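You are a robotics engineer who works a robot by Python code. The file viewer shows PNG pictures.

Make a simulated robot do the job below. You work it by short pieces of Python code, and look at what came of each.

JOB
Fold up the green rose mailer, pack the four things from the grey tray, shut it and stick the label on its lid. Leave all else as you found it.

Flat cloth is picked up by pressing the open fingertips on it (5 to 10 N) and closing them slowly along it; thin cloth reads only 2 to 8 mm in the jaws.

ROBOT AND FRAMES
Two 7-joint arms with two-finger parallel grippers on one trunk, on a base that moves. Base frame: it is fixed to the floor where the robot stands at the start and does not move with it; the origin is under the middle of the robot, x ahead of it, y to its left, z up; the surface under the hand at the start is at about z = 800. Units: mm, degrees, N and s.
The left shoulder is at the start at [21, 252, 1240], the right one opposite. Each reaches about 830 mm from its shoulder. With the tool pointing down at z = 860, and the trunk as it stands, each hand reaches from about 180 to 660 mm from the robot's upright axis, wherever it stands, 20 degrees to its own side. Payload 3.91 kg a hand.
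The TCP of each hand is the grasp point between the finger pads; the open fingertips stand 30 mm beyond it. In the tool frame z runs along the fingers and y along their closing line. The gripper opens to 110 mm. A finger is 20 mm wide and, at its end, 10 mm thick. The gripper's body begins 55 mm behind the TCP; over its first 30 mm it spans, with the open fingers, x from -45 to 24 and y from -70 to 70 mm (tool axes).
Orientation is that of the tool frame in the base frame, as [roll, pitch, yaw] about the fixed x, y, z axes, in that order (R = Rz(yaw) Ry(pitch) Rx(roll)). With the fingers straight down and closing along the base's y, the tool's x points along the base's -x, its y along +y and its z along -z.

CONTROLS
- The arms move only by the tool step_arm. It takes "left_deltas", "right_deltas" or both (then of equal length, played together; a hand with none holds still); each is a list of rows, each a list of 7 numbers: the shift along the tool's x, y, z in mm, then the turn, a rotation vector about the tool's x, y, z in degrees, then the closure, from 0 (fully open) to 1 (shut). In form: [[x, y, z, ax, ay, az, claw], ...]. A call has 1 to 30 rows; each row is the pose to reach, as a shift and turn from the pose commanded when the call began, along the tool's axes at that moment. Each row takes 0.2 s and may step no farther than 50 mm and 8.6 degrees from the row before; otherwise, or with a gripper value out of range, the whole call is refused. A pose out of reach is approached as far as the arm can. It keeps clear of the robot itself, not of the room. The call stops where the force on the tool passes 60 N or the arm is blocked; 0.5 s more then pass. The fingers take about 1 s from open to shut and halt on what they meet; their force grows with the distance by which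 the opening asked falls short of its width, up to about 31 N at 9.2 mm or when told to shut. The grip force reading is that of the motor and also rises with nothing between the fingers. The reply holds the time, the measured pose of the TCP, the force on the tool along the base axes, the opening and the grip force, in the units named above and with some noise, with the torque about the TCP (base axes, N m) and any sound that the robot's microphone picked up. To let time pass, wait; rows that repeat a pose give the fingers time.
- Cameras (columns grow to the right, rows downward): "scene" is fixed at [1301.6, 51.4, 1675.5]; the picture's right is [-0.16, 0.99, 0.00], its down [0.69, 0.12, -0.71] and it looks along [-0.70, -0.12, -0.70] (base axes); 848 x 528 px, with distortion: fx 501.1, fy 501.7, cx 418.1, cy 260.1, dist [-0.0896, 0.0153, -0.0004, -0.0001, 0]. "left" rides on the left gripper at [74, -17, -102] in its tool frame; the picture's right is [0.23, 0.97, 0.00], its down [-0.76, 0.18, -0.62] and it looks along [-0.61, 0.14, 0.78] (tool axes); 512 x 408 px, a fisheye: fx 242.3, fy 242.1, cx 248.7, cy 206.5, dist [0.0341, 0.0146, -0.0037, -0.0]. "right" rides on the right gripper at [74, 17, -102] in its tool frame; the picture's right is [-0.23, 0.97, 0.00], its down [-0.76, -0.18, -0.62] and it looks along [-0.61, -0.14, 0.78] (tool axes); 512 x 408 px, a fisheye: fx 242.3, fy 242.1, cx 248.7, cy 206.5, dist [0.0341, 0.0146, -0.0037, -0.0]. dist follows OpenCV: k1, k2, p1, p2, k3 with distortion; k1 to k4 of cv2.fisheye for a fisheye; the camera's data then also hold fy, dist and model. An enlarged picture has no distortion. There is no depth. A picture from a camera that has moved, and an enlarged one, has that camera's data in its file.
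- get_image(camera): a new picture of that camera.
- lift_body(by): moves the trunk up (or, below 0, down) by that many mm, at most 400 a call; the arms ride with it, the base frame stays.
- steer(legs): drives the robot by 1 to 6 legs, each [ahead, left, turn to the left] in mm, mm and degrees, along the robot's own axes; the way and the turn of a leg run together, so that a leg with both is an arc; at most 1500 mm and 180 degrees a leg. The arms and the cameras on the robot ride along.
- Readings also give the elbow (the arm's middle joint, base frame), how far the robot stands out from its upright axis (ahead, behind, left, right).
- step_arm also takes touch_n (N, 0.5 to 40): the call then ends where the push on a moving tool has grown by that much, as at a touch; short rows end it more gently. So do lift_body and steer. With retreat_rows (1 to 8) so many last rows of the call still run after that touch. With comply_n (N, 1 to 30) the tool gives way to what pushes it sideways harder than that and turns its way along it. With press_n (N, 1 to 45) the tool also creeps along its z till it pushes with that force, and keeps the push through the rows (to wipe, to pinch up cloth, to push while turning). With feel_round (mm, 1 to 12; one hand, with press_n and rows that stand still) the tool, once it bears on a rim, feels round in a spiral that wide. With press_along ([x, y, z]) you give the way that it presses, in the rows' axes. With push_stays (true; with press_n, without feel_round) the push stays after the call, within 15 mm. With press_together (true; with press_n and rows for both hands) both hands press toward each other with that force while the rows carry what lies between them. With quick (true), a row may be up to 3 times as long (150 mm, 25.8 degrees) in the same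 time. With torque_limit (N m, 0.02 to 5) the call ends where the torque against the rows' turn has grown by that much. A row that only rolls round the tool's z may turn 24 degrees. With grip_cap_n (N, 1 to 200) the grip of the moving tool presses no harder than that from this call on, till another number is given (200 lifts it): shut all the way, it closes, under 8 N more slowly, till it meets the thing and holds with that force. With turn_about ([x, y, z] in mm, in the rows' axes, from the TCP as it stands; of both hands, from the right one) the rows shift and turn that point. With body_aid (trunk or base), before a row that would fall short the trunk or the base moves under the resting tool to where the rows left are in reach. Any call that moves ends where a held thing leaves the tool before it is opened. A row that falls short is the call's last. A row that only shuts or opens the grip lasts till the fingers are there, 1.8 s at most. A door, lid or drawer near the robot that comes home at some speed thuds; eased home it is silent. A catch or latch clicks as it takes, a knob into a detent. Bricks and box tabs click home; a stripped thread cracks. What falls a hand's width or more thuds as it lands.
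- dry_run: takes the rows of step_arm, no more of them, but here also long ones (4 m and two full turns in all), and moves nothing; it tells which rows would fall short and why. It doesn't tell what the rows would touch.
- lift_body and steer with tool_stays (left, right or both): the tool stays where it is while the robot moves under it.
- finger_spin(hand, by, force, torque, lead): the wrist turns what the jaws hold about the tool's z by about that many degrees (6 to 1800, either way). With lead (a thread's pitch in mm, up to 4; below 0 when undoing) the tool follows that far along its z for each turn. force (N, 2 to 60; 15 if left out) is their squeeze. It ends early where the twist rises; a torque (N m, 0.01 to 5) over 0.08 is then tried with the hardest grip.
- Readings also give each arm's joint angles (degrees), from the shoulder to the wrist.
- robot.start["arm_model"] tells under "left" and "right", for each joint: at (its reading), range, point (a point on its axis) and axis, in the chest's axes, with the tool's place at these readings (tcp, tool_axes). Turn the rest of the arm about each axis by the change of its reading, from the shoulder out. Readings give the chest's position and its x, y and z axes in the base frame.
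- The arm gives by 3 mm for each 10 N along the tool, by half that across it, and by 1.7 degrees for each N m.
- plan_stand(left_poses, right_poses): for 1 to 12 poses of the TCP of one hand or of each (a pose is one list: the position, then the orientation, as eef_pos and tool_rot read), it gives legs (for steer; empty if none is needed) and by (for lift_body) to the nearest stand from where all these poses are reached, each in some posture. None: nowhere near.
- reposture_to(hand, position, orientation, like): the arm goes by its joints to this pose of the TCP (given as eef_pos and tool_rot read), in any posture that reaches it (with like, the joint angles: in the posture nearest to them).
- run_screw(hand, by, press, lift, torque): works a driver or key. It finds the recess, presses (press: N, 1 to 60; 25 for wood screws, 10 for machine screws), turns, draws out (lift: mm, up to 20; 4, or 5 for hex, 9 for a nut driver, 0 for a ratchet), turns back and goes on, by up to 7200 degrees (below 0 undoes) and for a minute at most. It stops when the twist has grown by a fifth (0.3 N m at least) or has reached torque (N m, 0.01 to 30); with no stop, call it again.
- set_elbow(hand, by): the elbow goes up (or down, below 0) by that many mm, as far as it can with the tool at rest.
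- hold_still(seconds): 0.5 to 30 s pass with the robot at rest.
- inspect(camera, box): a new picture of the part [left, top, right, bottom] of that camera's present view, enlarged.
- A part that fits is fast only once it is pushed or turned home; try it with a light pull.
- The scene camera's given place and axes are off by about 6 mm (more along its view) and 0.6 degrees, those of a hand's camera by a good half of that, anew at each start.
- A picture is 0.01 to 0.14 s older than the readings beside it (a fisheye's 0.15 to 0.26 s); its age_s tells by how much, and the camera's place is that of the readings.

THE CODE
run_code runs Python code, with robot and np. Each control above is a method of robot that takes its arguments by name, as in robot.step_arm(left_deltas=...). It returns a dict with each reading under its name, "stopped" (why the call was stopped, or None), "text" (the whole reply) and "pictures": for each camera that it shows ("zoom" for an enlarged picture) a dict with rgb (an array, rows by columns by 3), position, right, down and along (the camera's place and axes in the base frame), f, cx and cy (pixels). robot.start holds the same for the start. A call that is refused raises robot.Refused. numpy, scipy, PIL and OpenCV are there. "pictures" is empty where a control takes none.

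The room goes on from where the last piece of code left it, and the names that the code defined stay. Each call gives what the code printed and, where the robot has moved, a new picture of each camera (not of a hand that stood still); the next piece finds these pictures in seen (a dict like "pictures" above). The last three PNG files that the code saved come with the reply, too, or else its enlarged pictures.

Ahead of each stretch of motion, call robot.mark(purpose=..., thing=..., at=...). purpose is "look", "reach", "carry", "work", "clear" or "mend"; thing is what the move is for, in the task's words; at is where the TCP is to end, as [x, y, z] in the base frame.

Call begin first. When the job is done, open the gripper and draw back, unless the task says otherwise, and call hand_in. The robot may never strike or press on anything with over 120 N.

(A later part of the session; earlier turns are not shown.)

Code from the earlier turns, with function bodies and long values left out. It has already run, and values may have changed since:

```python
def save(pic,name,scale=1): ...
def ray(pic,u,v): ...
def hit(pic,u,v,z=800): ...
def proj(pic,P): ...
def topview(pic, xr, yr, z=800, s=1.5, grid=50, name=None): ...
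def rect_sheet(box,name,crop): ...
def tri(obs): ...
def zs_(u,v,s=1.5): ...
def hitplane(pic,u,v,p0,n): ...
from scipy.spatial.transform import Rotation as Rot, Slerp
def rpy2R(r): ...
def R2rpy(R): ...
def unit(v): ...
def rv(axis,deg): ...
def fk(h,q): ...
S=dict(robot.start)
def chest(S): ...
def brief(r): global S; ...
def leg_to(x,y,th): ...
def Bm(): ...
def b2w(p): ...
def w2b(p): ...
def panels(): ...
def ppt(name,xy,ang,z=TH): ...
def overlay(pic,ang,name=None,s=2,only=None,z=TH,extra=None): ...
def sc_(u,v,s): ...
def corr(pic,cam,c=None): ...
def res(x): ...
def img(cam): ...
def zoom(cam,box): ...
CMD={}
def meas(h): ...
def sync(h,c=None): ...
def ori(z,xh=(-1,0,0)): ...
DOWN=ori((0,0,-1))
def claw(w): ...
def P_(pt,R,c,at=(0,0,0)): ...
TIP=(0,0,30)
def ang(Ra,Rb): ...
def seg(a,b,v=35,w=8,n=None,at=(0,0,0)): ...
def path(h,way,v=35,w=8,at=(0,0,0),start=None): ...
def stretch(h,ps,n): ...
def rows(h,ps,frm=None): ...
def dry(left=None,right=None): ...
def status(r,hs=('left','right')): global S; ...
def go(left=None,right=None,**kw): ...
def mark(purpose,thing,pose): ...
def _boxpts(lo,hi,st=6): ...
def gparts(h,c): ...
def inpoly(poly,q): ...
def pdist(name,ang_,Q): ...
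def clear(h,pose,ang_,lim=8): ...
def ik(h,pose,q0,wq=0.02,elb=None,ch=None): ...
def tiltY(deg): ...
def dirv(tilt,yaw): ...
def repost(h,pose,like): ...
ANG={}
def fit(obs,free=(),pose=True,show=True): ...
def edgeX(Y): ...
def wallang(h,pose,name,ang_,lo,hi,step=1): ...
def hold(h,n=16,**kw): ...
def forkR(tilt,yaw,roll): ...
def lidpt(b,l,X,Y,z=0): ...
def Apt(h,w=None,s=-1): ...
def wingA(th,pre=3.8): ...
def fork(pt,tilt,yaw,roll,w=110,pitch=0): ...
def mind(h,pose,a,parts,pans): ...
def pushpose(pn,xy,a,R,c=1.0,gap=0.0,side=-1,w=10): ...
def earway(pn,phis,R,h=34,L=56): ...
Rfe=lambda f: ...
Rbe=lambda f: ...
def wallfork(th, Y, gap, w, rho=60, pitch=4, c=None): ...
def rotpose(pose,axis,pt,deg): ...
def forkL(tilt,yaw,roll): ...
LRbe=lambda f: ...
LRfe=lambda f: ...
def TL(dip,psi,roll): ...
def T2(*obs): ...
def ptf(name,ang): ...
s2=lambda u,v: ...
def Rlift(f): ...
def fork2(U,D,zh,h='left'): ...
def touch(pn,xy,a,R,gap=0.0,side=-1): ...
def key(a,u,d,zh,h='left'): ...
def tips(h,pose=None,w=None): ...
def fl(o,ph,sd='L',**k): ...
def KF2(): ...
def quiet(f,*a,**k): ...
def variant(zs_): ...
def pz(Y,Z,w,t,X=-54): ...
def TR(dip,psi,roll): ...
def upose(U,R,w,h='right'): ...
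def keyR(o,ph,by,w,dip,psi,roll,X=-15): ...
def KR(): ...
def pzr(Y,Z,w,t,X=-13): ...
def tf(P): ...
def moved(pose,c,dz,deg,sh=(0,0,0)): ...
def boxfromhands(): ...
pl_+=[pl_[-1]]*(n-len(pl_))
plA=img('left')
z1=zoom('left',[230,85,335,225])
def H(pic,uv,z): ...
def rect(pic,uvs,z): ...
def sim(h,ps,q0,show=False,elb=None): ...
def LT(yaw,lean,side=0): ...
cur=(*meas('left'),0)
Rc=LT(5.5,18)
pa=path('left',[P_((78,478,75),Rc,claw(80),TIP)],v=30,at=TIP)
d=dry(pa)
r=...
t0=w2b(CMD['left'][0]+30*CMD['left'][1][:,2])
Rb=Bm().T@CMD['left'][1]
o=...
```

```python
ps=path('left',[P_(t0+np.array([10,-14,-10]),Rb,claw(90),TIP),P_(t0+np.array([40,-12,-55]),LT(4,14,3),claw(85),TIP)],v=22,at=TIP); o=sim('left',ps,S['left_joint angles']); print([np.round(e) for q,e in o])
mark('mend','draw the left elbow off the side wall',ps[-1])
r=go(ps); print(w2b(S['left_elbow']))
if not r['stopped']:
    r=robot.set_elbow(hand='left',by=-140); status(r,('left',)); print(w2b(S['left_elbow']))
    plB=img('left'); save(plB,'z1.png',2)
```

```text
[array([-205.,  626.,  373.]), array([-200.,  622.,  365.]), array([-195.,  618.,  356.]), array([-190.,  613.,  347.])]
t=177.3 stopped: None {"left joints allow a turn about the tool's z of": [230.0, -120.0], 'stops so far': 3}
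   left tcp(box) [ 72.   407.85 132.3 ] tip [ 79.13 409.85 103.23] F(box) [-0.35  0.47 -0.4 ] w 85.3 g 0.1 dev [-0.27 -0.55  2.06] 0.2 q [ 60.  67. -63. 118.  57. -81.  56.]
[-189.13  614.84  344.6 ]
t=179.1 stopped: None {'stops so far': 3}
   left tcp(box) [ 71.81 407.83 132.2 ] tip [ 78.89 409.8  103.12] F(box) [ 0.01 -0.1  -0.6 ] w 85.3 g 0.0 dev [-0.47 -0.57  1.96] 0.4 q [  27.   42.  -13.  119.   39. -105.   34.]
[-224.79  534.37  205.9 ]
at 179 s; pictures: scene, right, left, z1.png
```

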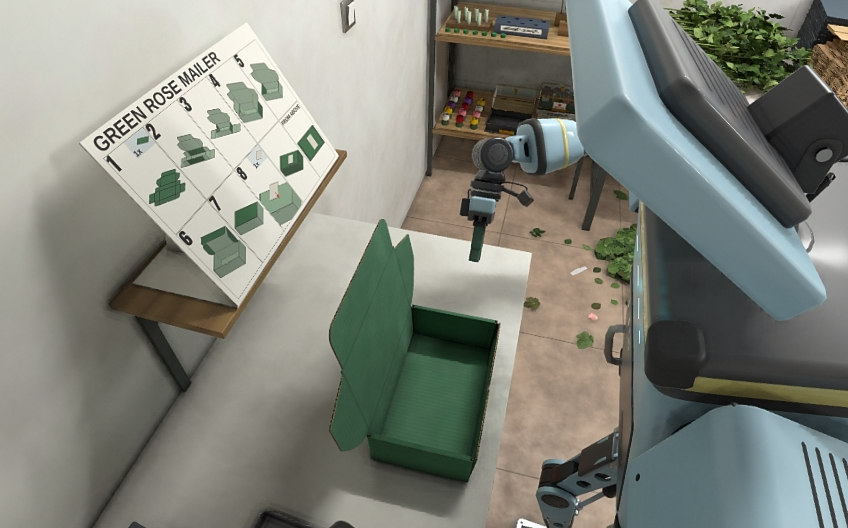

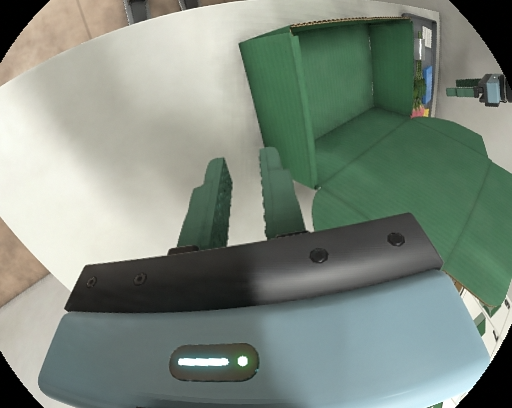

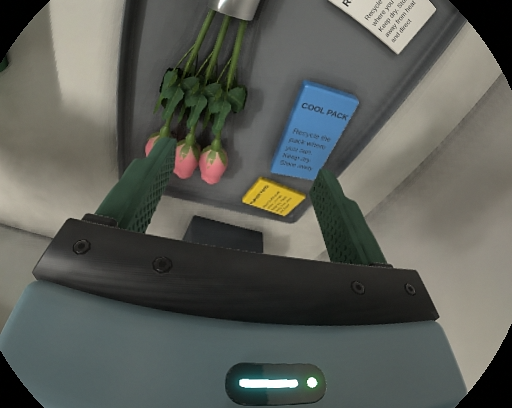

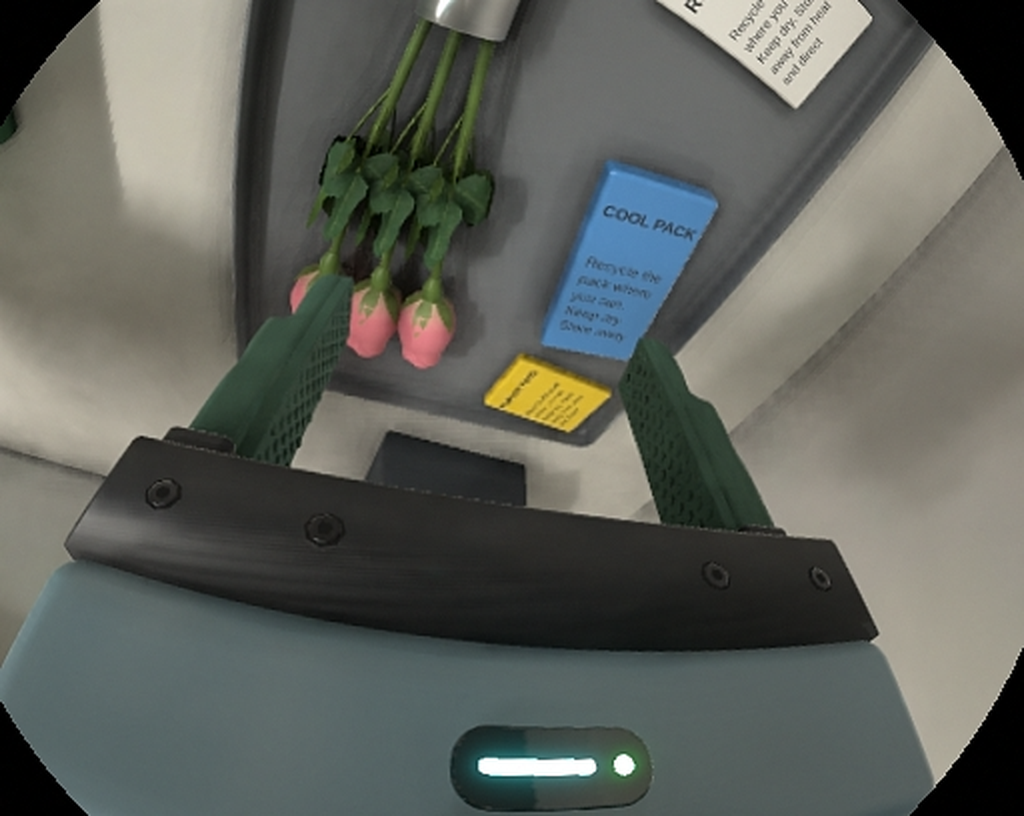

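```python
rect(plB,[(607,168),(720,201),(637,362),(541,345)],15)
Rc=LT(5.5,18)
pa=path('left',[P_((90,470,62),Rc,claw(80),TIP),P_((96,487.5,38),Rc,claw(78),TIP)],v=32,at=TIP)
G=P_((101,488,8.5),Rc,claw(78),TIP)
def carry_cool(c):
    return [P_((99,487,25),Rc,c,TIP)+(18,),P_((85,455,60),Rc,c,TIP)+(40,),P_((25,300,110),LT(2,18),c,TIP)+(48,),P_((8,200,118),LT(0,18),c,TIP)+(48,),P_((8,90,112),LT(0,18),c,TIP)+(42,),P_((10,68,80),LT(0,18),c,TIP)+(35,),P_((12,66,30),LT(0,18),c,TIP)+(28,),P_((12,66,9.5),LT(0,18),c,TIP)+(12,)]
pc=path('left',carry_cool(claw(55)),at=TIP,start=G)
o=sim('left',pa+[G]+pc,S['left_joint angles'])
for (q,e),p in zip(o,pa+[G]+pc): print(w2b(p[0]+30*p[1][:,2]),np.round(q),np.round(e),clear('left',p,ANG,10))
d=dry(pa+[G]+pc)
```

```text
centre [100.   486.32  15.  ] e1 [-5.93 58.16] 58.5 95.8 deg e2 [110.16  13.88] 111.0 7.2 deg
[ 82.93 430.31  88.11] [  23.   44.  -11.  117.   39. -100.   32.] [-240.  544.  205.] []
[ 86.46 450.16  75.06] [ 20.  45.  -8. 114.  39. -95.  29.] [-253.  551.  207.] []
[ 90. 470.  62.] [ 17.  46.  -5. 112.  40. -89.  26.] [-265.  556.  209.] []
[ 96.  487.5  38. ] [ 16.  46.  -5. 107.  40. -85.  23.] [-269.  555.  207.] []
[101.  488.    8.5] [ 16.  44.  -7. 102.  38. -81.  22.] [-268.  546.  199.] ['f+-TABLE 5', 'f--TABLE 5']
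[ 99. 487.  25.] [ 16.  45.  -6. 104.  39. -83.  23.] [-268.  551.  203.] []
[ 92.  471.   42.5] [ 16.  45.  -6. 109.  39. -87.  25.] [-268.  551.  204.] []
[ 85. 455.  60.] [ 17.  45.  -7. 113.  39. -90.  28.] [-266.  551.  204.] []
[ 70.   416.25  72.5 ] [ 17.  43.  -9. 120.  36. -95.  33.] [-264.  542.  196.] []
[ 55.  377.5  85. ] [  19.   40.  -13.  126.   34. -100.   37.] [-257.  529.  187.] []
[ 40.   338.75  97.5 ] [  21.   37.  -18.  130.   31. -106.   41.] [-245.  512.  177.] []
[ 25. 300. 110.] [  24.   33.  -23.  134.   28. -112.   45.] [-230.  490.  167.] []
[ 19.33 266.67 112.67] [  27.   29.  -28.  134.   25. -115.   47.] [-216.  466.  158.] []
[ 13.67 233.33 115.33] [  30.   25.  -33.  134.   22. -118.   50.] [-203.  440.  151.] []
[  8. 200. 118.] [  32.   20.  -38.  133.   19. -120.   52.] [-192.  413.  147.] []
[  8.   163.33 116.  ] [  34.   15.  -43.  130.   15. -121.   54.] [-180.  382.  144.] []
[  8.   126.67 114.  ] [  36.   10.  -47.  125.   12. -122.   56.] [-171.  352.  144.] []
[  8.  90. 112.] [  38.    5.  -51.  121.   10. -121.   58.] [-164.  322.  146.] []
[ 9. 79. 96.] [  37.    5.  -52.  118.    9. -118.   58.] [-168.  318.  144.] []
[10. 68. 80.] [  36.    4.  -54.  115.    7. -115.   59.] [-172.  314.  142.] []
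[11. 67. 55.] [  35.    5.  -55.  112.    6. -111.   59.] [-180.  320.  138.] []
[12. 66. 30.] [  33.    6.  -55.  109.    6. -107.   59.] [-188.  325.  134.] []
[12.   66.   19.75] [  33.    6.  -56.  108.    5. -105.   59.] [-191.  326.  133.] ['body-sL 9', 'body-iL 7']
[12.  66.   9.5] [  32.    6.  -56.  107.    5. -103.   59.] [-194.  328.  132.] ['f+-base 3', 'f+-TABLE 6', 'f--base 3', 'f--TABLE 6', 'body-sL 9', 'body-iL 6']
DRY: every row is in reach
at 179 s; pictures: scene
```

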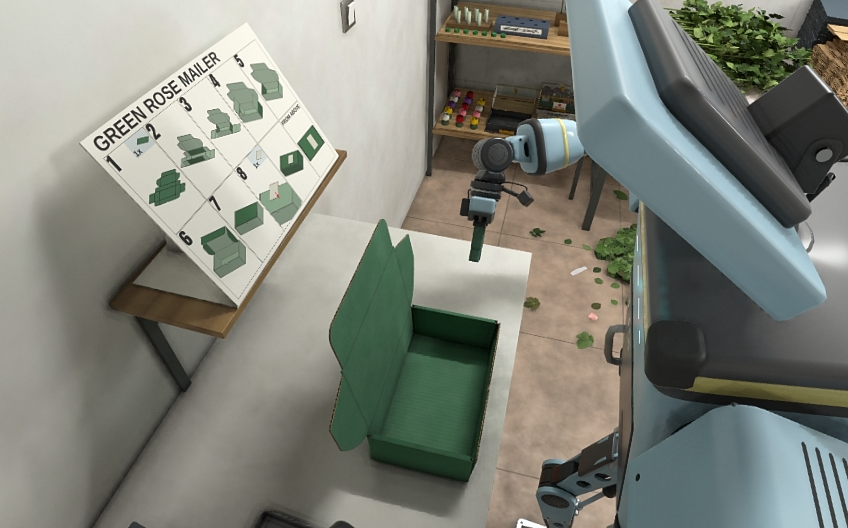

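```python
mark('reach','cool pack',G)
r=go(pa); print(w2b(S['left_elbow']))
plC=img('left'); save(plC,'z1.png',2); zC=zoom('left',[200,150,320,240]); save(zC,'z2.png',2)
```

```text
t=180.4 stopped: None {"left joints allow a turn about the tool's z of": [220.0, -210.0], 'stops so far': 3}
   left tcp(box) [ 88.07 486.3   66.5 ] tip [ 97.28 487.36  37.97] F(box) [-0.02  0.2  -0.2 ] w 78.0 g 0.0 dev [ 1.3  -0.31 -0.03] 0.3 q [ 17.  46.  -6. 106.  40. -85.  24.]
[-265.11  555.96  206.1 ]
at 180 s; pictures: scene, left, z1.png, z2.png
```

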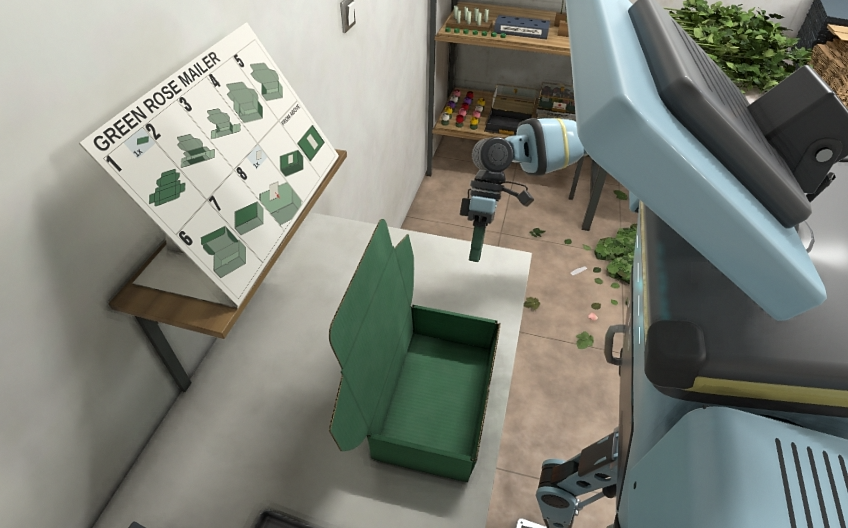

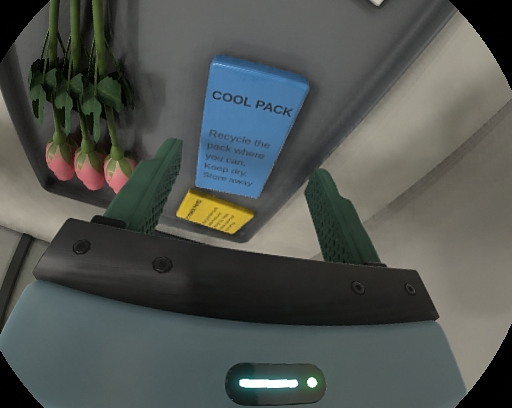

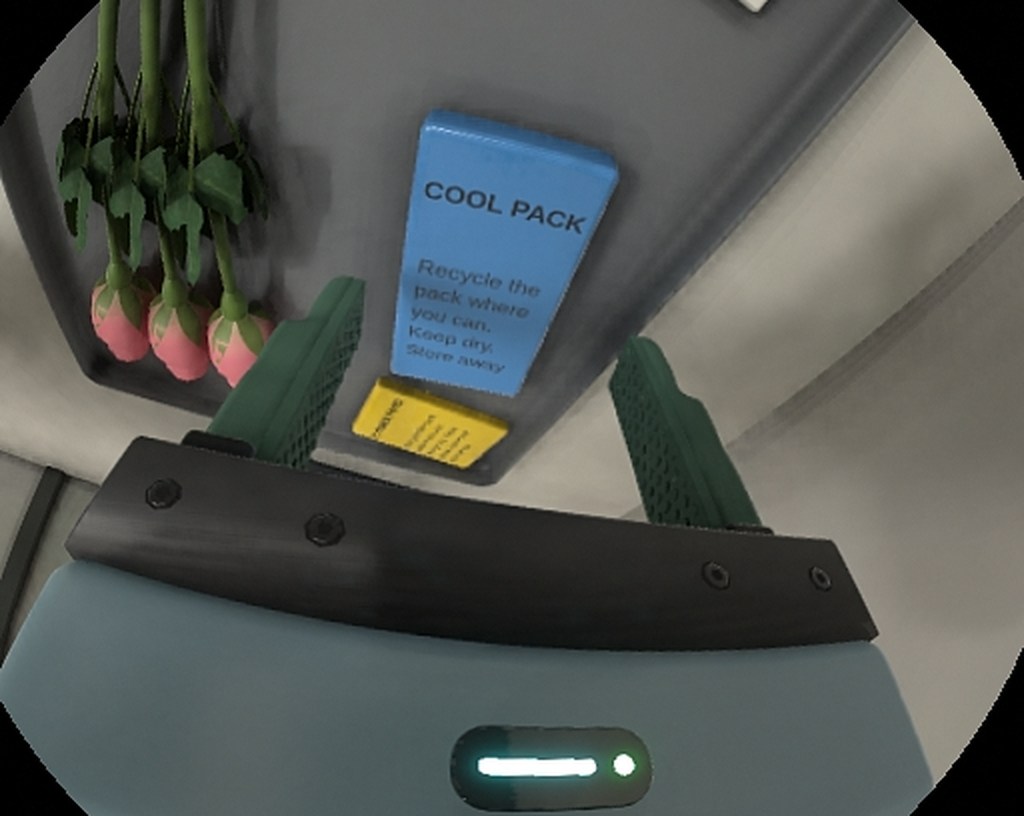

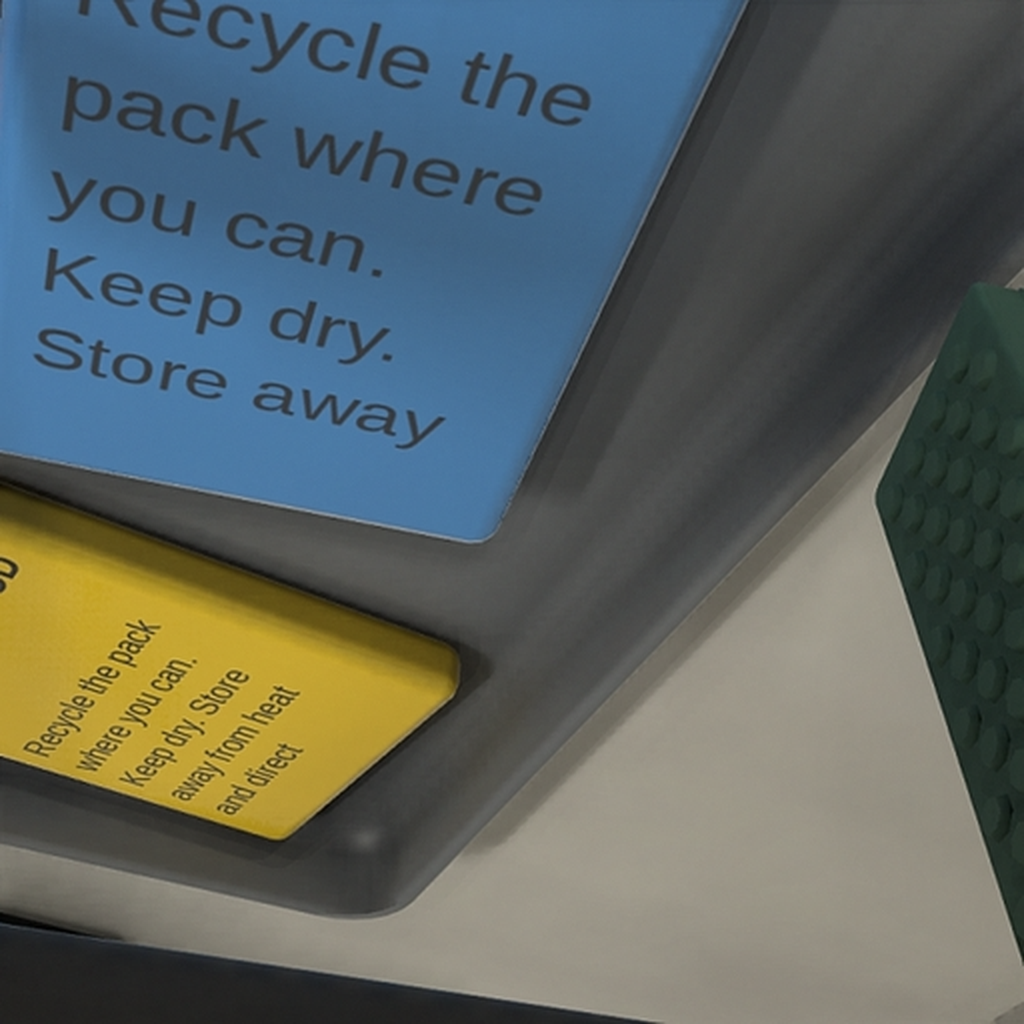

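```python
print('food far+',T2((z1,s2(458,958)),(zC,s2(283,840))))
print('food near+ bottom',T2((z1,s2(553,819)),(zC,s2(452,646))))
print('food near+ top',T2((z1,s2(559,836)),(zC,s2(458,684))))
print('rim corner',T2((z1,s2(512,1001)),(zC,s2(385,915))))
print('cool far+',T2((z1,s2(584,727)),(zC,s2(487,541))))
print('cool near- top',T2((z1,s2(455,172)),(plC,s2(424,126))),'bottom',T2((z1,s2(458,143)),(plC,s2(431,112))))
rect(plC,[(421,124),(621,170),(519,398),(389,373)],16)
for z in (8,12,16):
    print(z,'far rim',H(z1,(0,895),z),H(z1,(400,988),z),H(zC,(0,847),z),H(zC,(280,908),z),'| side rim',H(z1,(560,925),z),H(z1,(1000,292),z),H(zC,(440,878),z),H(zC,(900,390),z))
```

```text
food far+ (array([232.17, 517.31,  16.32]), array([1.12, 1.12]))
food near+ bottom (array([187.74, 525.87,   8.27]), array([1.11, 1.11]))
food near+ top (array([188.12, 527.04,  13.22]), array([1.08, 1.08]))
rim corner (array([240.34, 534.65,  20.21]), array([0.62, 0.62]))
cool far+ (array([150.41, 517.18,  19.54]), array([1.16, 1.16]))
cool near- top (array([ 44.89, 453.87,  25.75]), array([0.44, 0.44])) bottom (array([ 43.19, 454.11,  19.53]), array([0.2, 0.2]))
centre [101.65 484.95  16.  ] e1 [-5.69 56.26] 56.6 95.8 deg e2 [112.31  10.74] 112.8 5.5 deg
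8 far rim [249.91 404.62   8.  ] [257.5  511.35   8.  ] [268.7  481.15   8.  ] [270.32 525.5    8.  ] | side rim [222.75 542.43   8.  ] [ 48.44 554.59   8.  ] [249.16 544.69   8.  ] [123.99 550.07   8.  ]
12 far rim [245.39 404.68  12.  ] [252.86 509.81  12.  ] [260.28 480.58  12.  ] [261.86 523.59  12.  ] | side rim [218.63 540.42  12.  ] [ 46.94 552.41  12.  ] [241.34 542.2   12.  ] [119.95 547.42  12.  ]
16 far rim [240.87 404.75  16.  ] [248.23 508.27  16.  ] [251.87 480.02  16.  ] [253.39 521.69  16.  ] | side rim [214.52 538.42  16.  ] [ 45.44 550.22  16.  ] [233.52 539.72  16.  ] [115.91 544.77  16.  ]
at 180 s; pictures: none, as the robot has not moved
```

```python
G=P_((101,486,10.5),Rc,claw(74),TIP)
pg=path('left',[G],v=15,at=TIP)+[(G[0],G[1],claw(44))]
r=go(pg,grip_cap_n=16)
if 50<S['left_width']<60 and not r['stopped']:
    c=claw(44); way=carry_cool(c); way[0]=P_((100,485.5,27),Rc,c,TIP)+(18,); way[-1]=P_((12,66,11),LT(0,18),c,TIP)+(12,)
    pc=path('left',way,at=TIP); d=dry(pc)
    if 'every row' in d['text']:
        mark('carry','cool pack, into the mailer',pc[-1])
        r=go(pc); print(w2b(S['left_elbow']))
        pl=img('left'); save(pl,'z1.png',2)
```

```text
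t=182.3 stopped: None {"left joints allow a turn about the tool's z of": [220.0, -210.0], 'stops so far': 3}
   left tcp(box) [ 92.08 485.41  39.6 ] tip [101.3  486.41  11.07] F(box) [-0.18  0.79  0.5 ] w 54.7 g 15.0 dev [0.31 0.3  0.57] 0.2 q [ 17.  44.  -8. 103.  38. -81.  22.]
DRY: every row is in reach
t=186.6 stopped: None {"left joints allow a turn about the tool's z of": [310.0, -130.0], 'stops so far': 3}
   left tcp(box) [ 2.75 66.38 40.7 ] tip [11.98 66.36 12.15] F(box) [ 0.2   0.02 -0.1 ] w 54.7 g 14.1 dev [0.02 0.38 1.17] 0.2 q [ 58.  16. -84. 107.  30. -94.  88.]
[-81.78 374.35 214.2 ]
at 187 s; pictures: scene, left, z1.png
```

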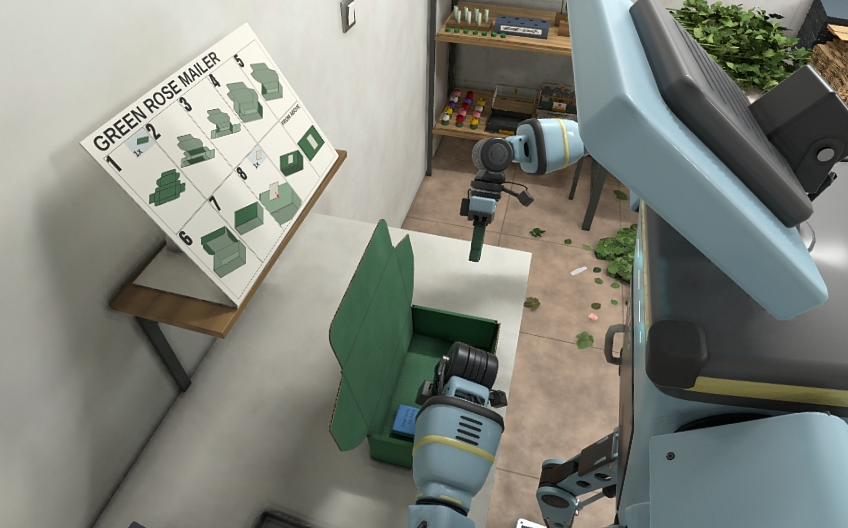

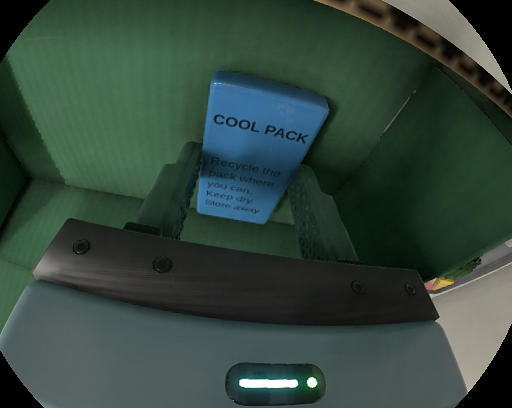

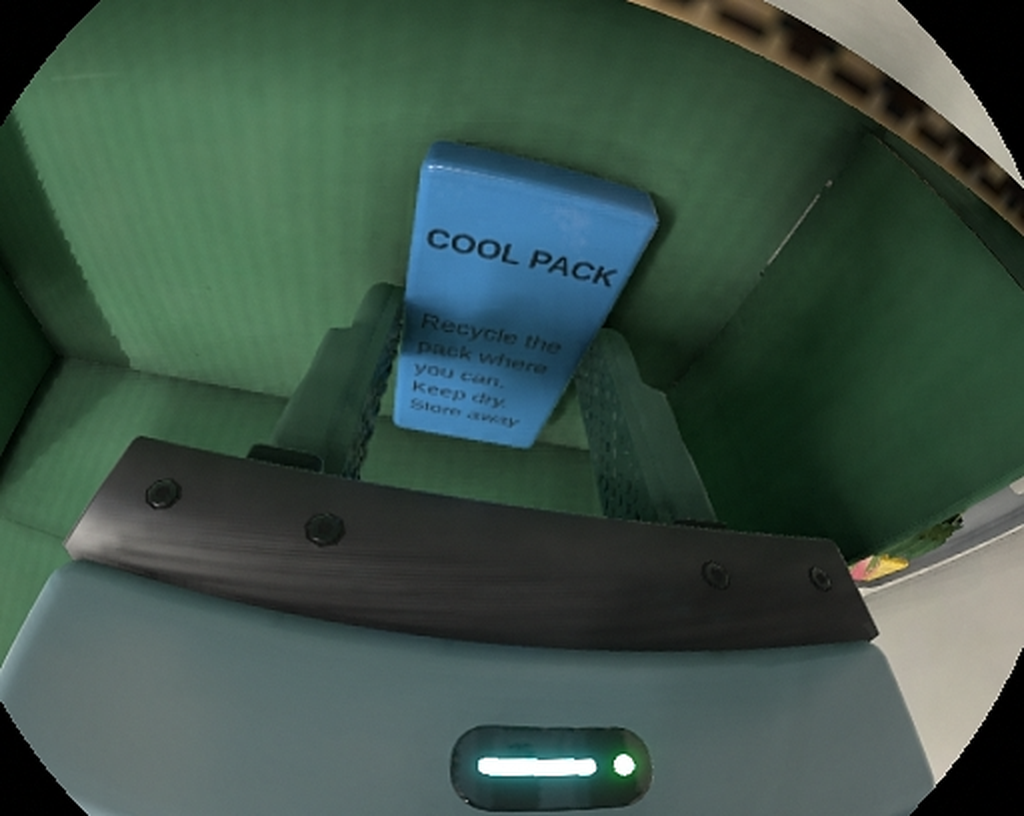

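```python
def LY(yaw,lean,side): 
    "yaw about Z, then lean toward +X and side lean toward +Y"
    return rv([1,0,0],side)@rv([0,-1,0],lean)@rv([0,0,1],yaw)@DOWN
c=CMD['left']; p0=P_((12,66,9.5),LT(0,18),c[2],TIP)
way=[p0,(p0[0],p0[1],claw(68)),P_((9,66,35),LT(0,18),claw(70),TIP)+(26,),P_((2,72,85),LY(5,18,0),claw(70),TIP)+(50,),P_((0,130,116),LY(18,18,2),claw(70),TIP)+(48,),P_((15,250,112),LY(40,16,6),claw(70),TIP)+(48,),P_((120,400,85),LY(68,6,8),claw(70),TIP)+(48,),P_((196,462,42),LY(81,0,6),claw(70),TIP)+(36,)]
pf=path('left',way,at=TIP); o=sim('left',pf,S['left_joint angles'])
for (q,e),p in zip(o,pf): print(w2b(p[0]+30*p[1][:,2]),np.round(q),np.round(e),clear('left',p,ANG,10))
d=dry(pf)
pcard=path('left',[P_((-42,505,8),LY(81,0,10),0,TIP)],at=TIP,start=pf[-3]); o2=sim('left',pcard,o[-3][0]); print([np.round(e) for q,e in o2],np.round(o2[-1][0]))
```

```text
[12.  66.   9.5] [ 58.  16. -84. 107.  29. -94.  88.] [-84. 373. 214.] ['f+-base 3', 'f+-TABLE 6', 'f--base 3', 'f--TABLE 6', 'body-sL 9', 'body-iL 6']
[12.  66.   9.5] [ 58.  16. -84. 107.  29. -94.  88.] [-84. 373. 214.] ['f+-base 3', 'f+-TABLE 6', 'f--base 3', 'f--TABLE 6', 'body-sL 9', 'body-iL 6']
[ 9. 66. 35.] [ 60.  16. -83. 110.  31. -98.  88.] [-78. 373. 221.] []
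[ 5.5 69.  60. ] [  60.   16.  -80.  113.   33. -102.   91.] [-74. 374. 225.] []
[ 2. 72. 85.] [  61.   16.  -78.  117.   35. -106.   94.] [-70. 374. 229.] []
[  1.  101.  100.5] [  60.   20.  -75.  122.   36. -109.   98.] [-75. 395. 230.] ['f+-oL 7', 'f+-sL 2', 'f+-iL 6']
[ -0. 130. 116.] [  59.   23.  -71.  126.   37. -112.  103.] [-81. 417. 232.] []
[  5.   170.   114.67] [  57.   29.  -68.  129.   38. -112.  106.] [-96. 450. 234.] []
[ 10.   210.   113.33] [  55.   35.  -64.  131.   39. -111.  109.] [-113.  483.  238.] []
[ 15. 250. 112.] [  53.   41.  -60.  132.   40. -109.  112.] [-132.  514.  247.] []
[ 41.25 287.5  105.25] [  52.   46.  -56.  127.   44. -105.  111.] [-142.  534.  258.] []
[ 67.5 325.   98.5] [  51.   48.  -52.  120.   47. -102.  111.] [-149.  547.  267.] []
[ 93.75 362.5   91.75] [ 52.  50. -50. 112.  50. -99. 110.] [-151.  554.  274.] []
[120. 400.  85.] [ 53.  50. -48. 103.  52. -98. 108.] [-148.  555.  279.] []
[139.   415.5   74.25] [ 54.  48. -47.  96.  52. -96. 107.] [-141.  548.  277.] []
[158.  431.   63.5] [ 56.  46. -47.  88.  52. -95. 105.] [-131.  539.  276.] []
[177.   446.5   52.75] [ 58.  44. -47.  79.  52. -93. 102.] [-118.  527.  276.] []
[196. 462.  42.] [ 61.  41. -47.  69.  52. -92.  99.] [-103.  513.  278.] []
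DRY: every row is in reach
[array([-153.,  557.,  276.]), array([-175.,  574.,  280.]), array([-197.,  589.,  286.]), array([-218.,  604.,  296.]), array([-238.,  616.,  310.]), array([-255.,  628.,  327.]), array([-269.,  637.,  346.])] [ 24.  76. -45. 118.  54. -76. 125.]
at 187 s; pictures: scene
```

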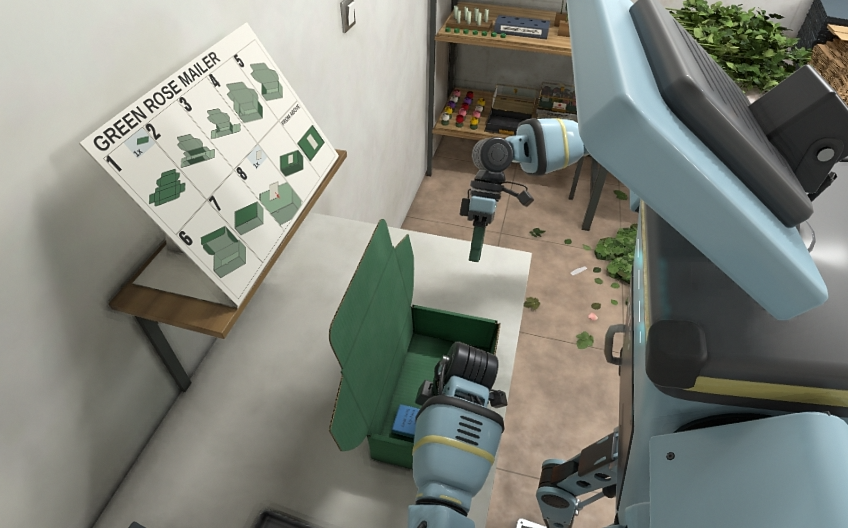

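```python
def rep(ps,q0,full=False):
    o=sim('left',ps,q0); Q=np.array([q for q,e in o]); E=np.array([e for q,e in o])
    print('n',len(ps),'max elbow Y %.0f'%E[:,1].max(),'min elbow Z %.0f'%E[:,2].min(),'q6 min %.0f'%Q[:,5].min(),'q7',np.round([Q[:,6].min(),Q[:,6].max()]),'q4max %.0f'%Q[:,3].max(),'end',np.round(Q[-1]),np.round(E[-1]))
    return o
def outbox(yaw1,lean1,side1):
    return [P_((9,66,35),LT(0,18),claw(70),TIP)+(26,),P_((2,70,90),LY(-3,20,0),claw(70),TIP)+(50,),P_((0,110,116),LY(-14,22,-3),claw(70),TIP)+(48,),P_((12,230,112),LY(yaw1*0.42,22,0),claw(70),TIP)+(48,)]
for side in (0,10):
    ps=path('left',outbox(-99,0,0)+[P_((120,395,85),LY(-78,10,side),claw(70),TIP)+(48,),P_((196,462,42),LY(-99,0,side),claw(70),TIP)+(36,)],at=TIP); print('food',side,end=' '); rep(ps,S['left_joint angles'])
for yaw,lean,side in [(-99,0,0),(-99,0,15),(-99,0,30),(-9,0,0),(-9,15,0),(-9,-15,0)]:
    ps=path('left',outbox(yaw,0,0)+[P_((-30,420,70),LY(yaw*0.85,lean*0.7+6,side*0.8),claw(70),TIP)+(48,),P_((-42,495,8),LY(yaw,lean,side),claw(70),TIP)+(36,)],at=TIP); print('card',yaw,lean,side,end=' '); rep(ps,S['left_joint angles'])
```

```text
food 0 n 18 max elbow Y 594 min elbow Z 221 q6 min -106 q7 [-77.  88.] q4max 136 end [ 82.  49. -88.  67.  83. -72. -77.] [-86. 541. 358.]
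food 10 n 19 max elbow Y 579 min elbow Z 221 q6 min -106 q7 [-69.  88.] q4max 136 end [ 84.  46. -92.  70.  74. -76. -69.] [-76. 530. 360.]
card -99 0 0 n 18 max elbow Y 645 min elbow Z 221 q6 min -106 q7 [-57.  88.] q4max 137 end [ 71.  83. -97. 115.  68. -58. -57.] [-250.  645.  400.]
card -99 0 15 n 19 max elbow Y 633 min elbow Z 221 q6 min -106 q7 [-42.  88.] q4max 136 end [  73.   76. -101.  119.   53.  -73.  -42.] [-218.  633.  383.]
card -99 0 30 n 19 max elbow Y 610 min elbow Z 221 q6 min -106 q7 [-31.  88.] q4max 136 end [  76.   67. -107.  119.   45.  -89.  -31.] [-175.  610.  362.]
card -9 0 0 n 16 max elbow Y 645 min elbow Z 221 q6 min -106 q7 [32. 88.] q4max 137 end [ 53.  82. -78. 115.  67. -61.  32.] [-258.  645.  390.]
card -9 15 0 n 16 max elbow Y 652 min elbow Z 221 q6 min -106 q7 [48. 88.] q4max 139 end [ 49.  88. -82. 123.  45. -45.  48.] [-284.  652.  412.]
card -9 -15 0 n 16 max elbow Y 633 min elbow Z 221 q6 min -106 q7 [23. 88.] q4max 136 end [ 56.  74. -75. 104.  79. -77.  23.] [-224.  630.  361.]
at 187 s; pictures: none, as the robot has not moved
```

```python
c=CMD['left']; p0=P_((12,66,9.5),LT(0,18),c[2],TIP)
way=[p0,(p0[0],p0[1],claw(68)),P_((9,66,35),LT(0,18),claw(70),TIP)+(26,),P_((2,68,88),LY(-3,20,0),claw(70),TIP)+(54,),P_((0,100,120),LY(-10,21,-2),claw(70),TIP)+(48,),P_((22,235,114),LY(-40,19,3),claw(70),TIP)+(48,),P_((135,385,85),LY(-76,8,9),claw(68),TIP)+(48,),P_((198,461,42),LY(-99,0,7),claw(66),TIP)+(36,)]
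pf=path('left',way,at=TIP); o=rep(pf,S['left_joint angles']); print([clear('left',p,ANG,8) for p in pf])
d=dry(pf)
if 'every row' in d['text']:
    mark('reach','flower food',P_((201,465,6),LY(-99,0,7),0,TIP))
    r=go(pf); print(w2b(S['left_elbow']))
    plD=img('left'); save(plD,'z1.png',2); zD=zoom('left',[175,95,345,235]); save(zD,'z2.png',2)
```

```text
n 19 max elbow Y 567 min elbow Z 214 q6 min -106 q7 [-72.  88.] q4max 132 end [ 82.  46. -88.  68.  75. -76. -72.] [-79. 532. 354.]
[['f+-base 3', 'f+-TABLE 6', 'f--base 3', 'f--TABLE 6', 'body-iL 6'], ['f+-base 3', 'f+-TABLE 6', 'f--base 3', 'f--TABLE 6', 'body-iL 6'], [], [], [], [], [], [], [], [], [], [], [], [], [], [], [], [], []]
DRY: every row is in reach
Traceback (most recent call last):
  File "code126", line 7, in <module>
    r=go(pf); print(w2b(S['left_elbow']))
  File "code16", line 65, in go
    r=robot.step_arm(**{h+'_deltas':rows(h,ps[i:i+m]) for h,ps in P.items()},**kw)
Refused: row 4 steps farther than a row can; nothing moved
at 187 s; pictures: scene
```

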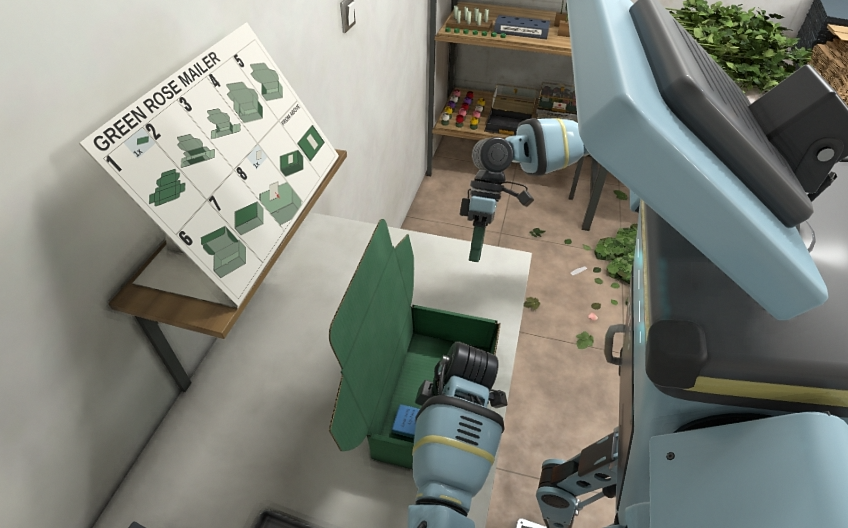

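```python
way[2]=P_((9,66,38),LT(0,18),claw(70),TIP)+(30,); way[3]=P_((3,68,85),LY(-3,20,0),claw(70),TIP)+(49,)
pf=path('left',way,at=TIP); print([clear('left',p,ANG,8) for p in pf][2:8])
mark('reach','flower food',P_((201,465,6),LY(-99,0,7),0,TIP))
r=go(pf); print(w2b(S['left_elbow']))
plD=img('left'); save(plD,'z1.png',2); zD=zoom('left',[175,95,345,235]); save(zD,'z2.png',2)
```

```text
[[], [], [], [], [], []]
t=191.6 stopped: None {"left joints allow a turn about the tool's z of": [100.0, -250.0], 'stops so far': 3}
   left tcp(box) [198.22 455.2   72.4 ] tip [198.15 458.87  42.62] F(box) [ 0.41  0.95 -0.5 ] w 65.6 g 0.0 dev [ 0.22 -2.14  0.62] 0.5 q [ 82.  46. -89.  68.  76. -76. -72.]
[-77.04 531.66 357.  ]
at 192 s; pictures: scene, left, z1.png, z2.png
```

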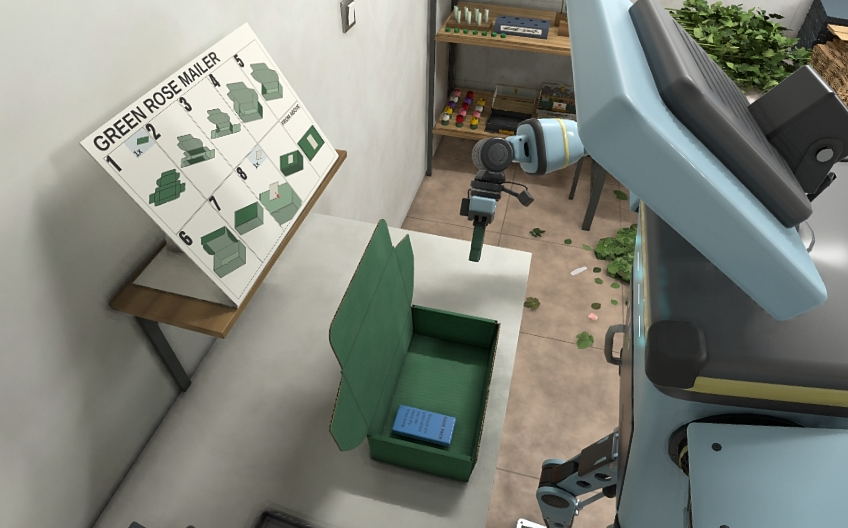

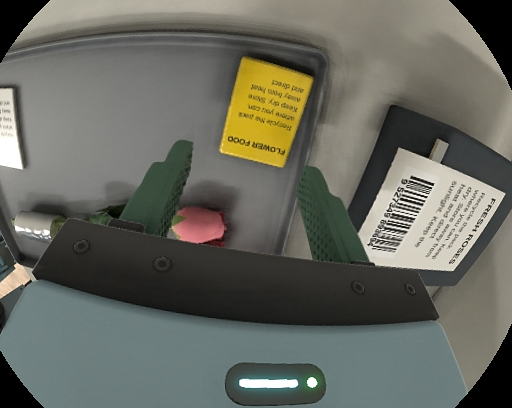

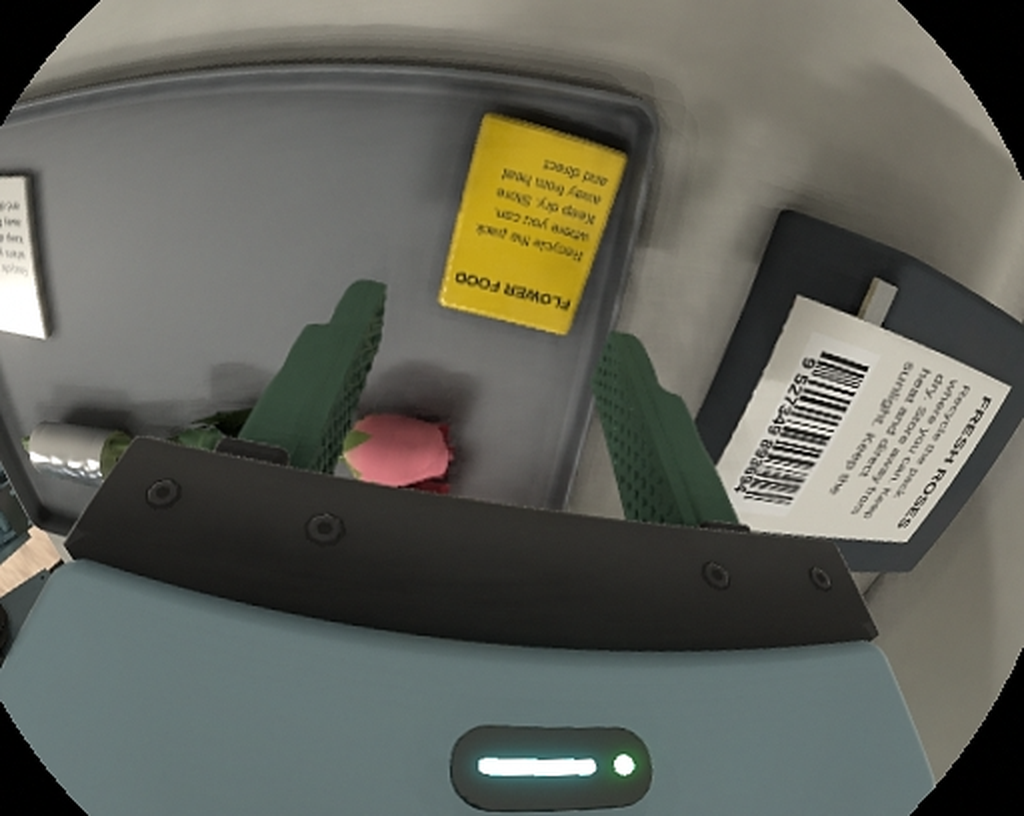

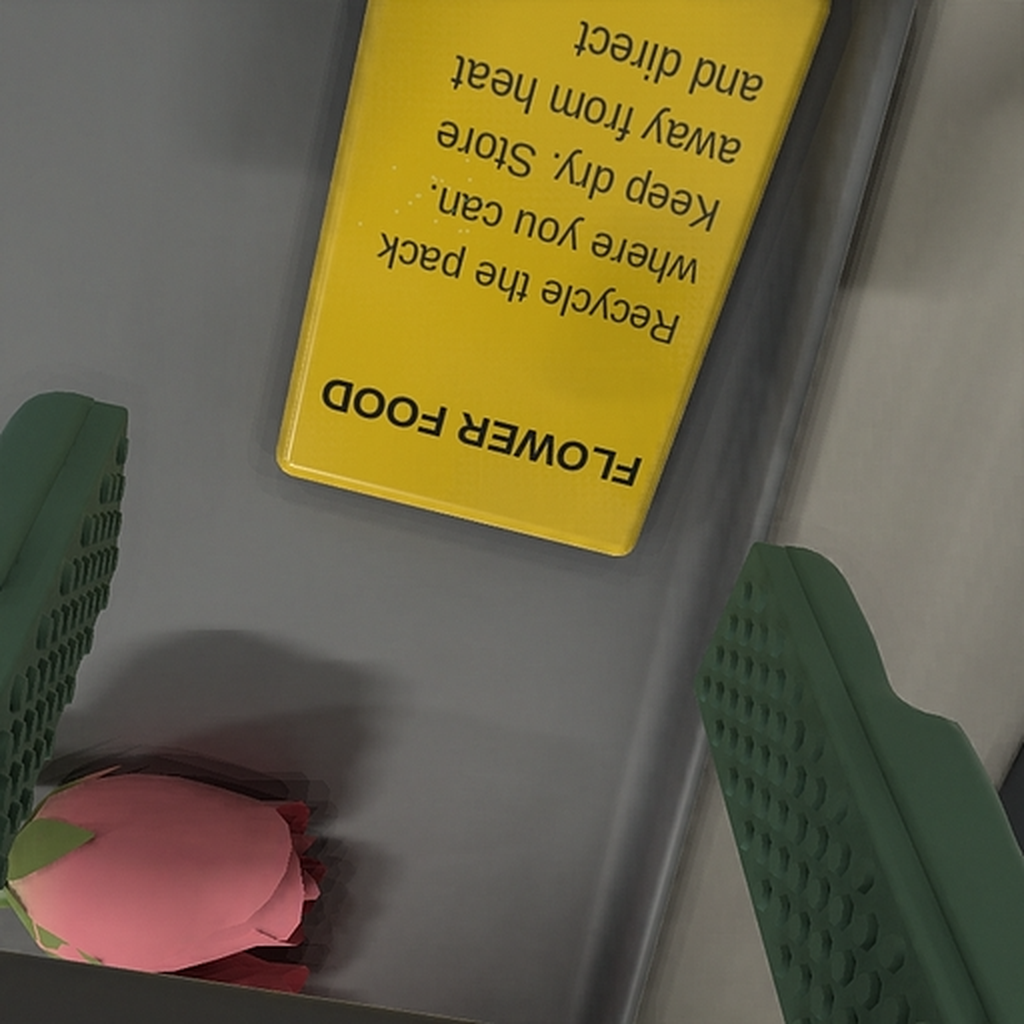

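```python
zL=zoom('left',[335,90,511,300]); save(zL,'z1.png',2)
print('food',T2((z1,s2(458,958)),(plD,s2(626,154))),T2((z1,s2(208,872)),(zD,s2(628,551))),T2((z1,s2(291,738)),(zD,s2(284,468))),T2((z1,s2(557,834)),(plD,s2(486,117))))
print('food C',T2((zC,s2(283,840)),(plD,s2(626,154))),T2((zC,s2(458,684)),(plD,s2(486,117))))
print('rim corner',T2((z1,s2(512,1001)),(plD,s2(651,104))),T2((zC,s2(385,915)),(plD,s2(651,104))))
print('disp front bottom',H(plA,(402,437),0),H(plA,(523,468),0),H(plB,(386,433),0),H(plB,(524,465),0))
for z in (50,60,70,80): print(z,'disp top corner',H(plD,(781,210),z),'label',H(plD,(797,295),z),H(plD,(1009,385),z),H(plD,(908,542),z),H(plD,(718,467),z))
```

```text
food (array([241.16, 519.68,   9.63]), array([2.02, 2.02])) (array([228.79, 451.29,   9.06]), array([2.39, 2.39])) (array([181.18, 459.85,   8.66]), array([2.45, 2.45])) (array([193.3 , 527.52,   8.29]), array([2.41, 2.41]))
food C (array([241.69, 518.14,  11.05]), array([0.25, 0.25])) (array([193.92, 526.52,   9.29]), array([1.3, 1.3]))
rim corner (array([246.23, 536.71,  15.64]), array([1., 1.])) (array([246.16, 535.67,  17.23]), array([0.05, 0.05]))
disp front bottom [295.99 392.89   0.  ] [310.35 510.52   0.  ] [296.75 390.01   0.  ] [307.87 507.82   0.  ]
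50 disp top corner [280.24 511.02  50.  ] label [294.02 486.52  50.  ] [437.6  467.78  50.  ] [430.15 370.08  50.  ] [286.49 419.12  50.  ]
60 disp top corner [273.8  511.53  60.  ] label [286.52 488.92  60.  ] [419.04 471.63  60.  ] [412.16 381.45  60.  ] [279.58 426.72  60.  ]
70 disp top corner [267.37 512.04  70.  ] label [279.03 491.32  70.  ] [400.48 475.47  70.  ] [394.17 392.83  70.  ] [272.66 434.31  70.  ]
80 disp top corner [260.94 512.55  80.  ] label [271.53 493.72  80.  ] [381.92 479.31  80.  ] [376.18 404.21  80.  ] [265.75 441.91  80.  ]
at 192 s; pictures: z1.png
```

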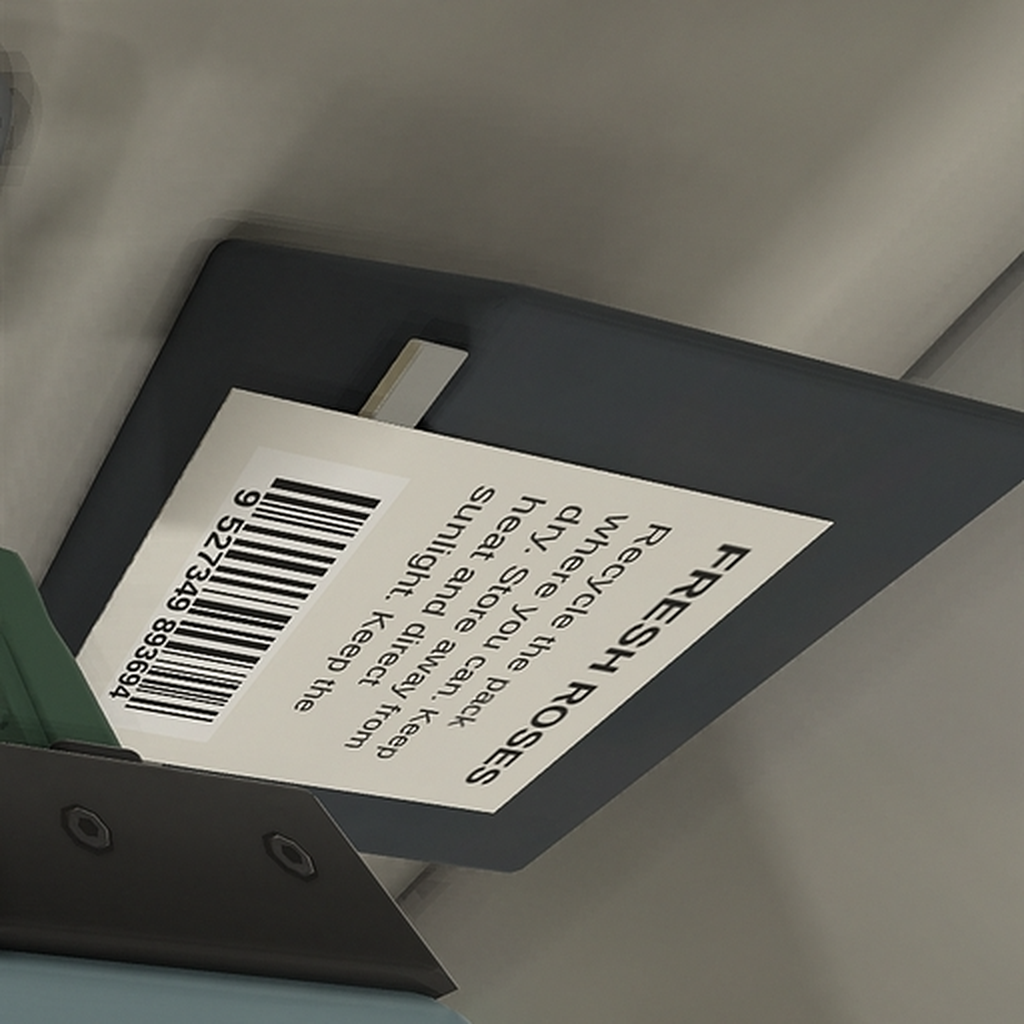

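```python
print(H(zL,(225,238),0))
for z in (60,66,72,78,84): print(z,'top corner',H(zL,(522,285),z),'bar',H(zL,(411,338),z),H(zL,(468,350),z),'back top',H(zL,(522,871),z))
for z in (72,78,84): 
    a,b,c_=H(zL,(232,388),z),H(zL,(833,522),z),H(zL,(495,812),z); print(z,a,b,c_,np.linalg.norm(b-a),np.linalg.norm(c_-b))
pr=img('right'); zr=zoom('right',[410,90,480,170]); save(zr,'z1.png',2)
fd=rect(plD,[(438,305),(485,113),(629,152),(567,337)],10)
for z in (12,16): print(z,[H(zD,uv,z) for uv in [(915,10),(785,510),(632,1000)]])
for uv in [(745,480),(715,480),(690,480),(640,800),(610,800)]: print(uv,H(zD,uv,4),H(zD,uv,16))
```

```text
[313.93 509.28   0.  ]
60 top corner [327.59 508.83  60.  ] bar [314.03 499.34  60.  ] [325.26 498.11  60.  ] back top [436.25 357.13  60.  ]
66 top corner [321.03 509.27  66.  ] bar [308.16 500.26  66.  ] [318.83 499.09  66.  ] back top [424.25 365.18  66.  ]
72 top corner [314.48 509.71  72.  ] bar [302.28 501.18  72.  ] [312.39 500.07  72.  ] back top [412.25 373.22  72.  ]
78 top corner [307.92 510.15  78.  ] bar [296.41 502.1   78.  ] [305.95 501.05  78.  ] back top [400.25 381.27  78.  ]
84 top corner [301.37 510.6   84.  ] bar [290.53 503.01  84.  ] [299.51 502.03  84.  ] back top [388.25 389.31  84.  ]
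72 [277.83 491.66  72.  ] [399.14 475.52  72.  ] [389.46 395.27  72.  ] 122.37740956452429 80.8302858431519
78 [273.31 493.11  78.  ] [387.87 477.87  78.  ] [378.72 402.09  78.  ] 115.5614283583501 76.32832987630213
84 [268.8  494.56  84.  ] [376.6  480.22  84.  ] [367.99 408.91  84.  ] 108.74544715217584 71.82637390945246
centre [212.02 487.75  10.  ] e1 [12.83 69.79] 71.0 79.6 deg e2 [49.16 -8.65] 49.9 -10.0 deg
12 [array([251.93, 516.13,  12.  ]), array([249.87, 457.55,  12.  ]), array([242.44, 369.55,  12.  ])]
16 [array([250.61, 516.17,  16.  ]), array([248.6 , 458.98,  16.  ]), array([241.35, 373.08,  16.  ])]
(745, 480) [245.89 458.63   4.  ] [242.54 462.66  16.  ]
(715, 480) [241.72 458.34   4.  ] [238.65 462.39  16.  ]
(690, 480) [238.24 458.1    4.  ] [235.41 462.17  16.  ]
(640, 800) [239.48 404.8    4.  ] [236.57 412.5   16.  ]
(610, 800) [234.66 404.48   4.  ] [232.08 412.21  16.  ]
at 192 s; pictures: z1.png
```

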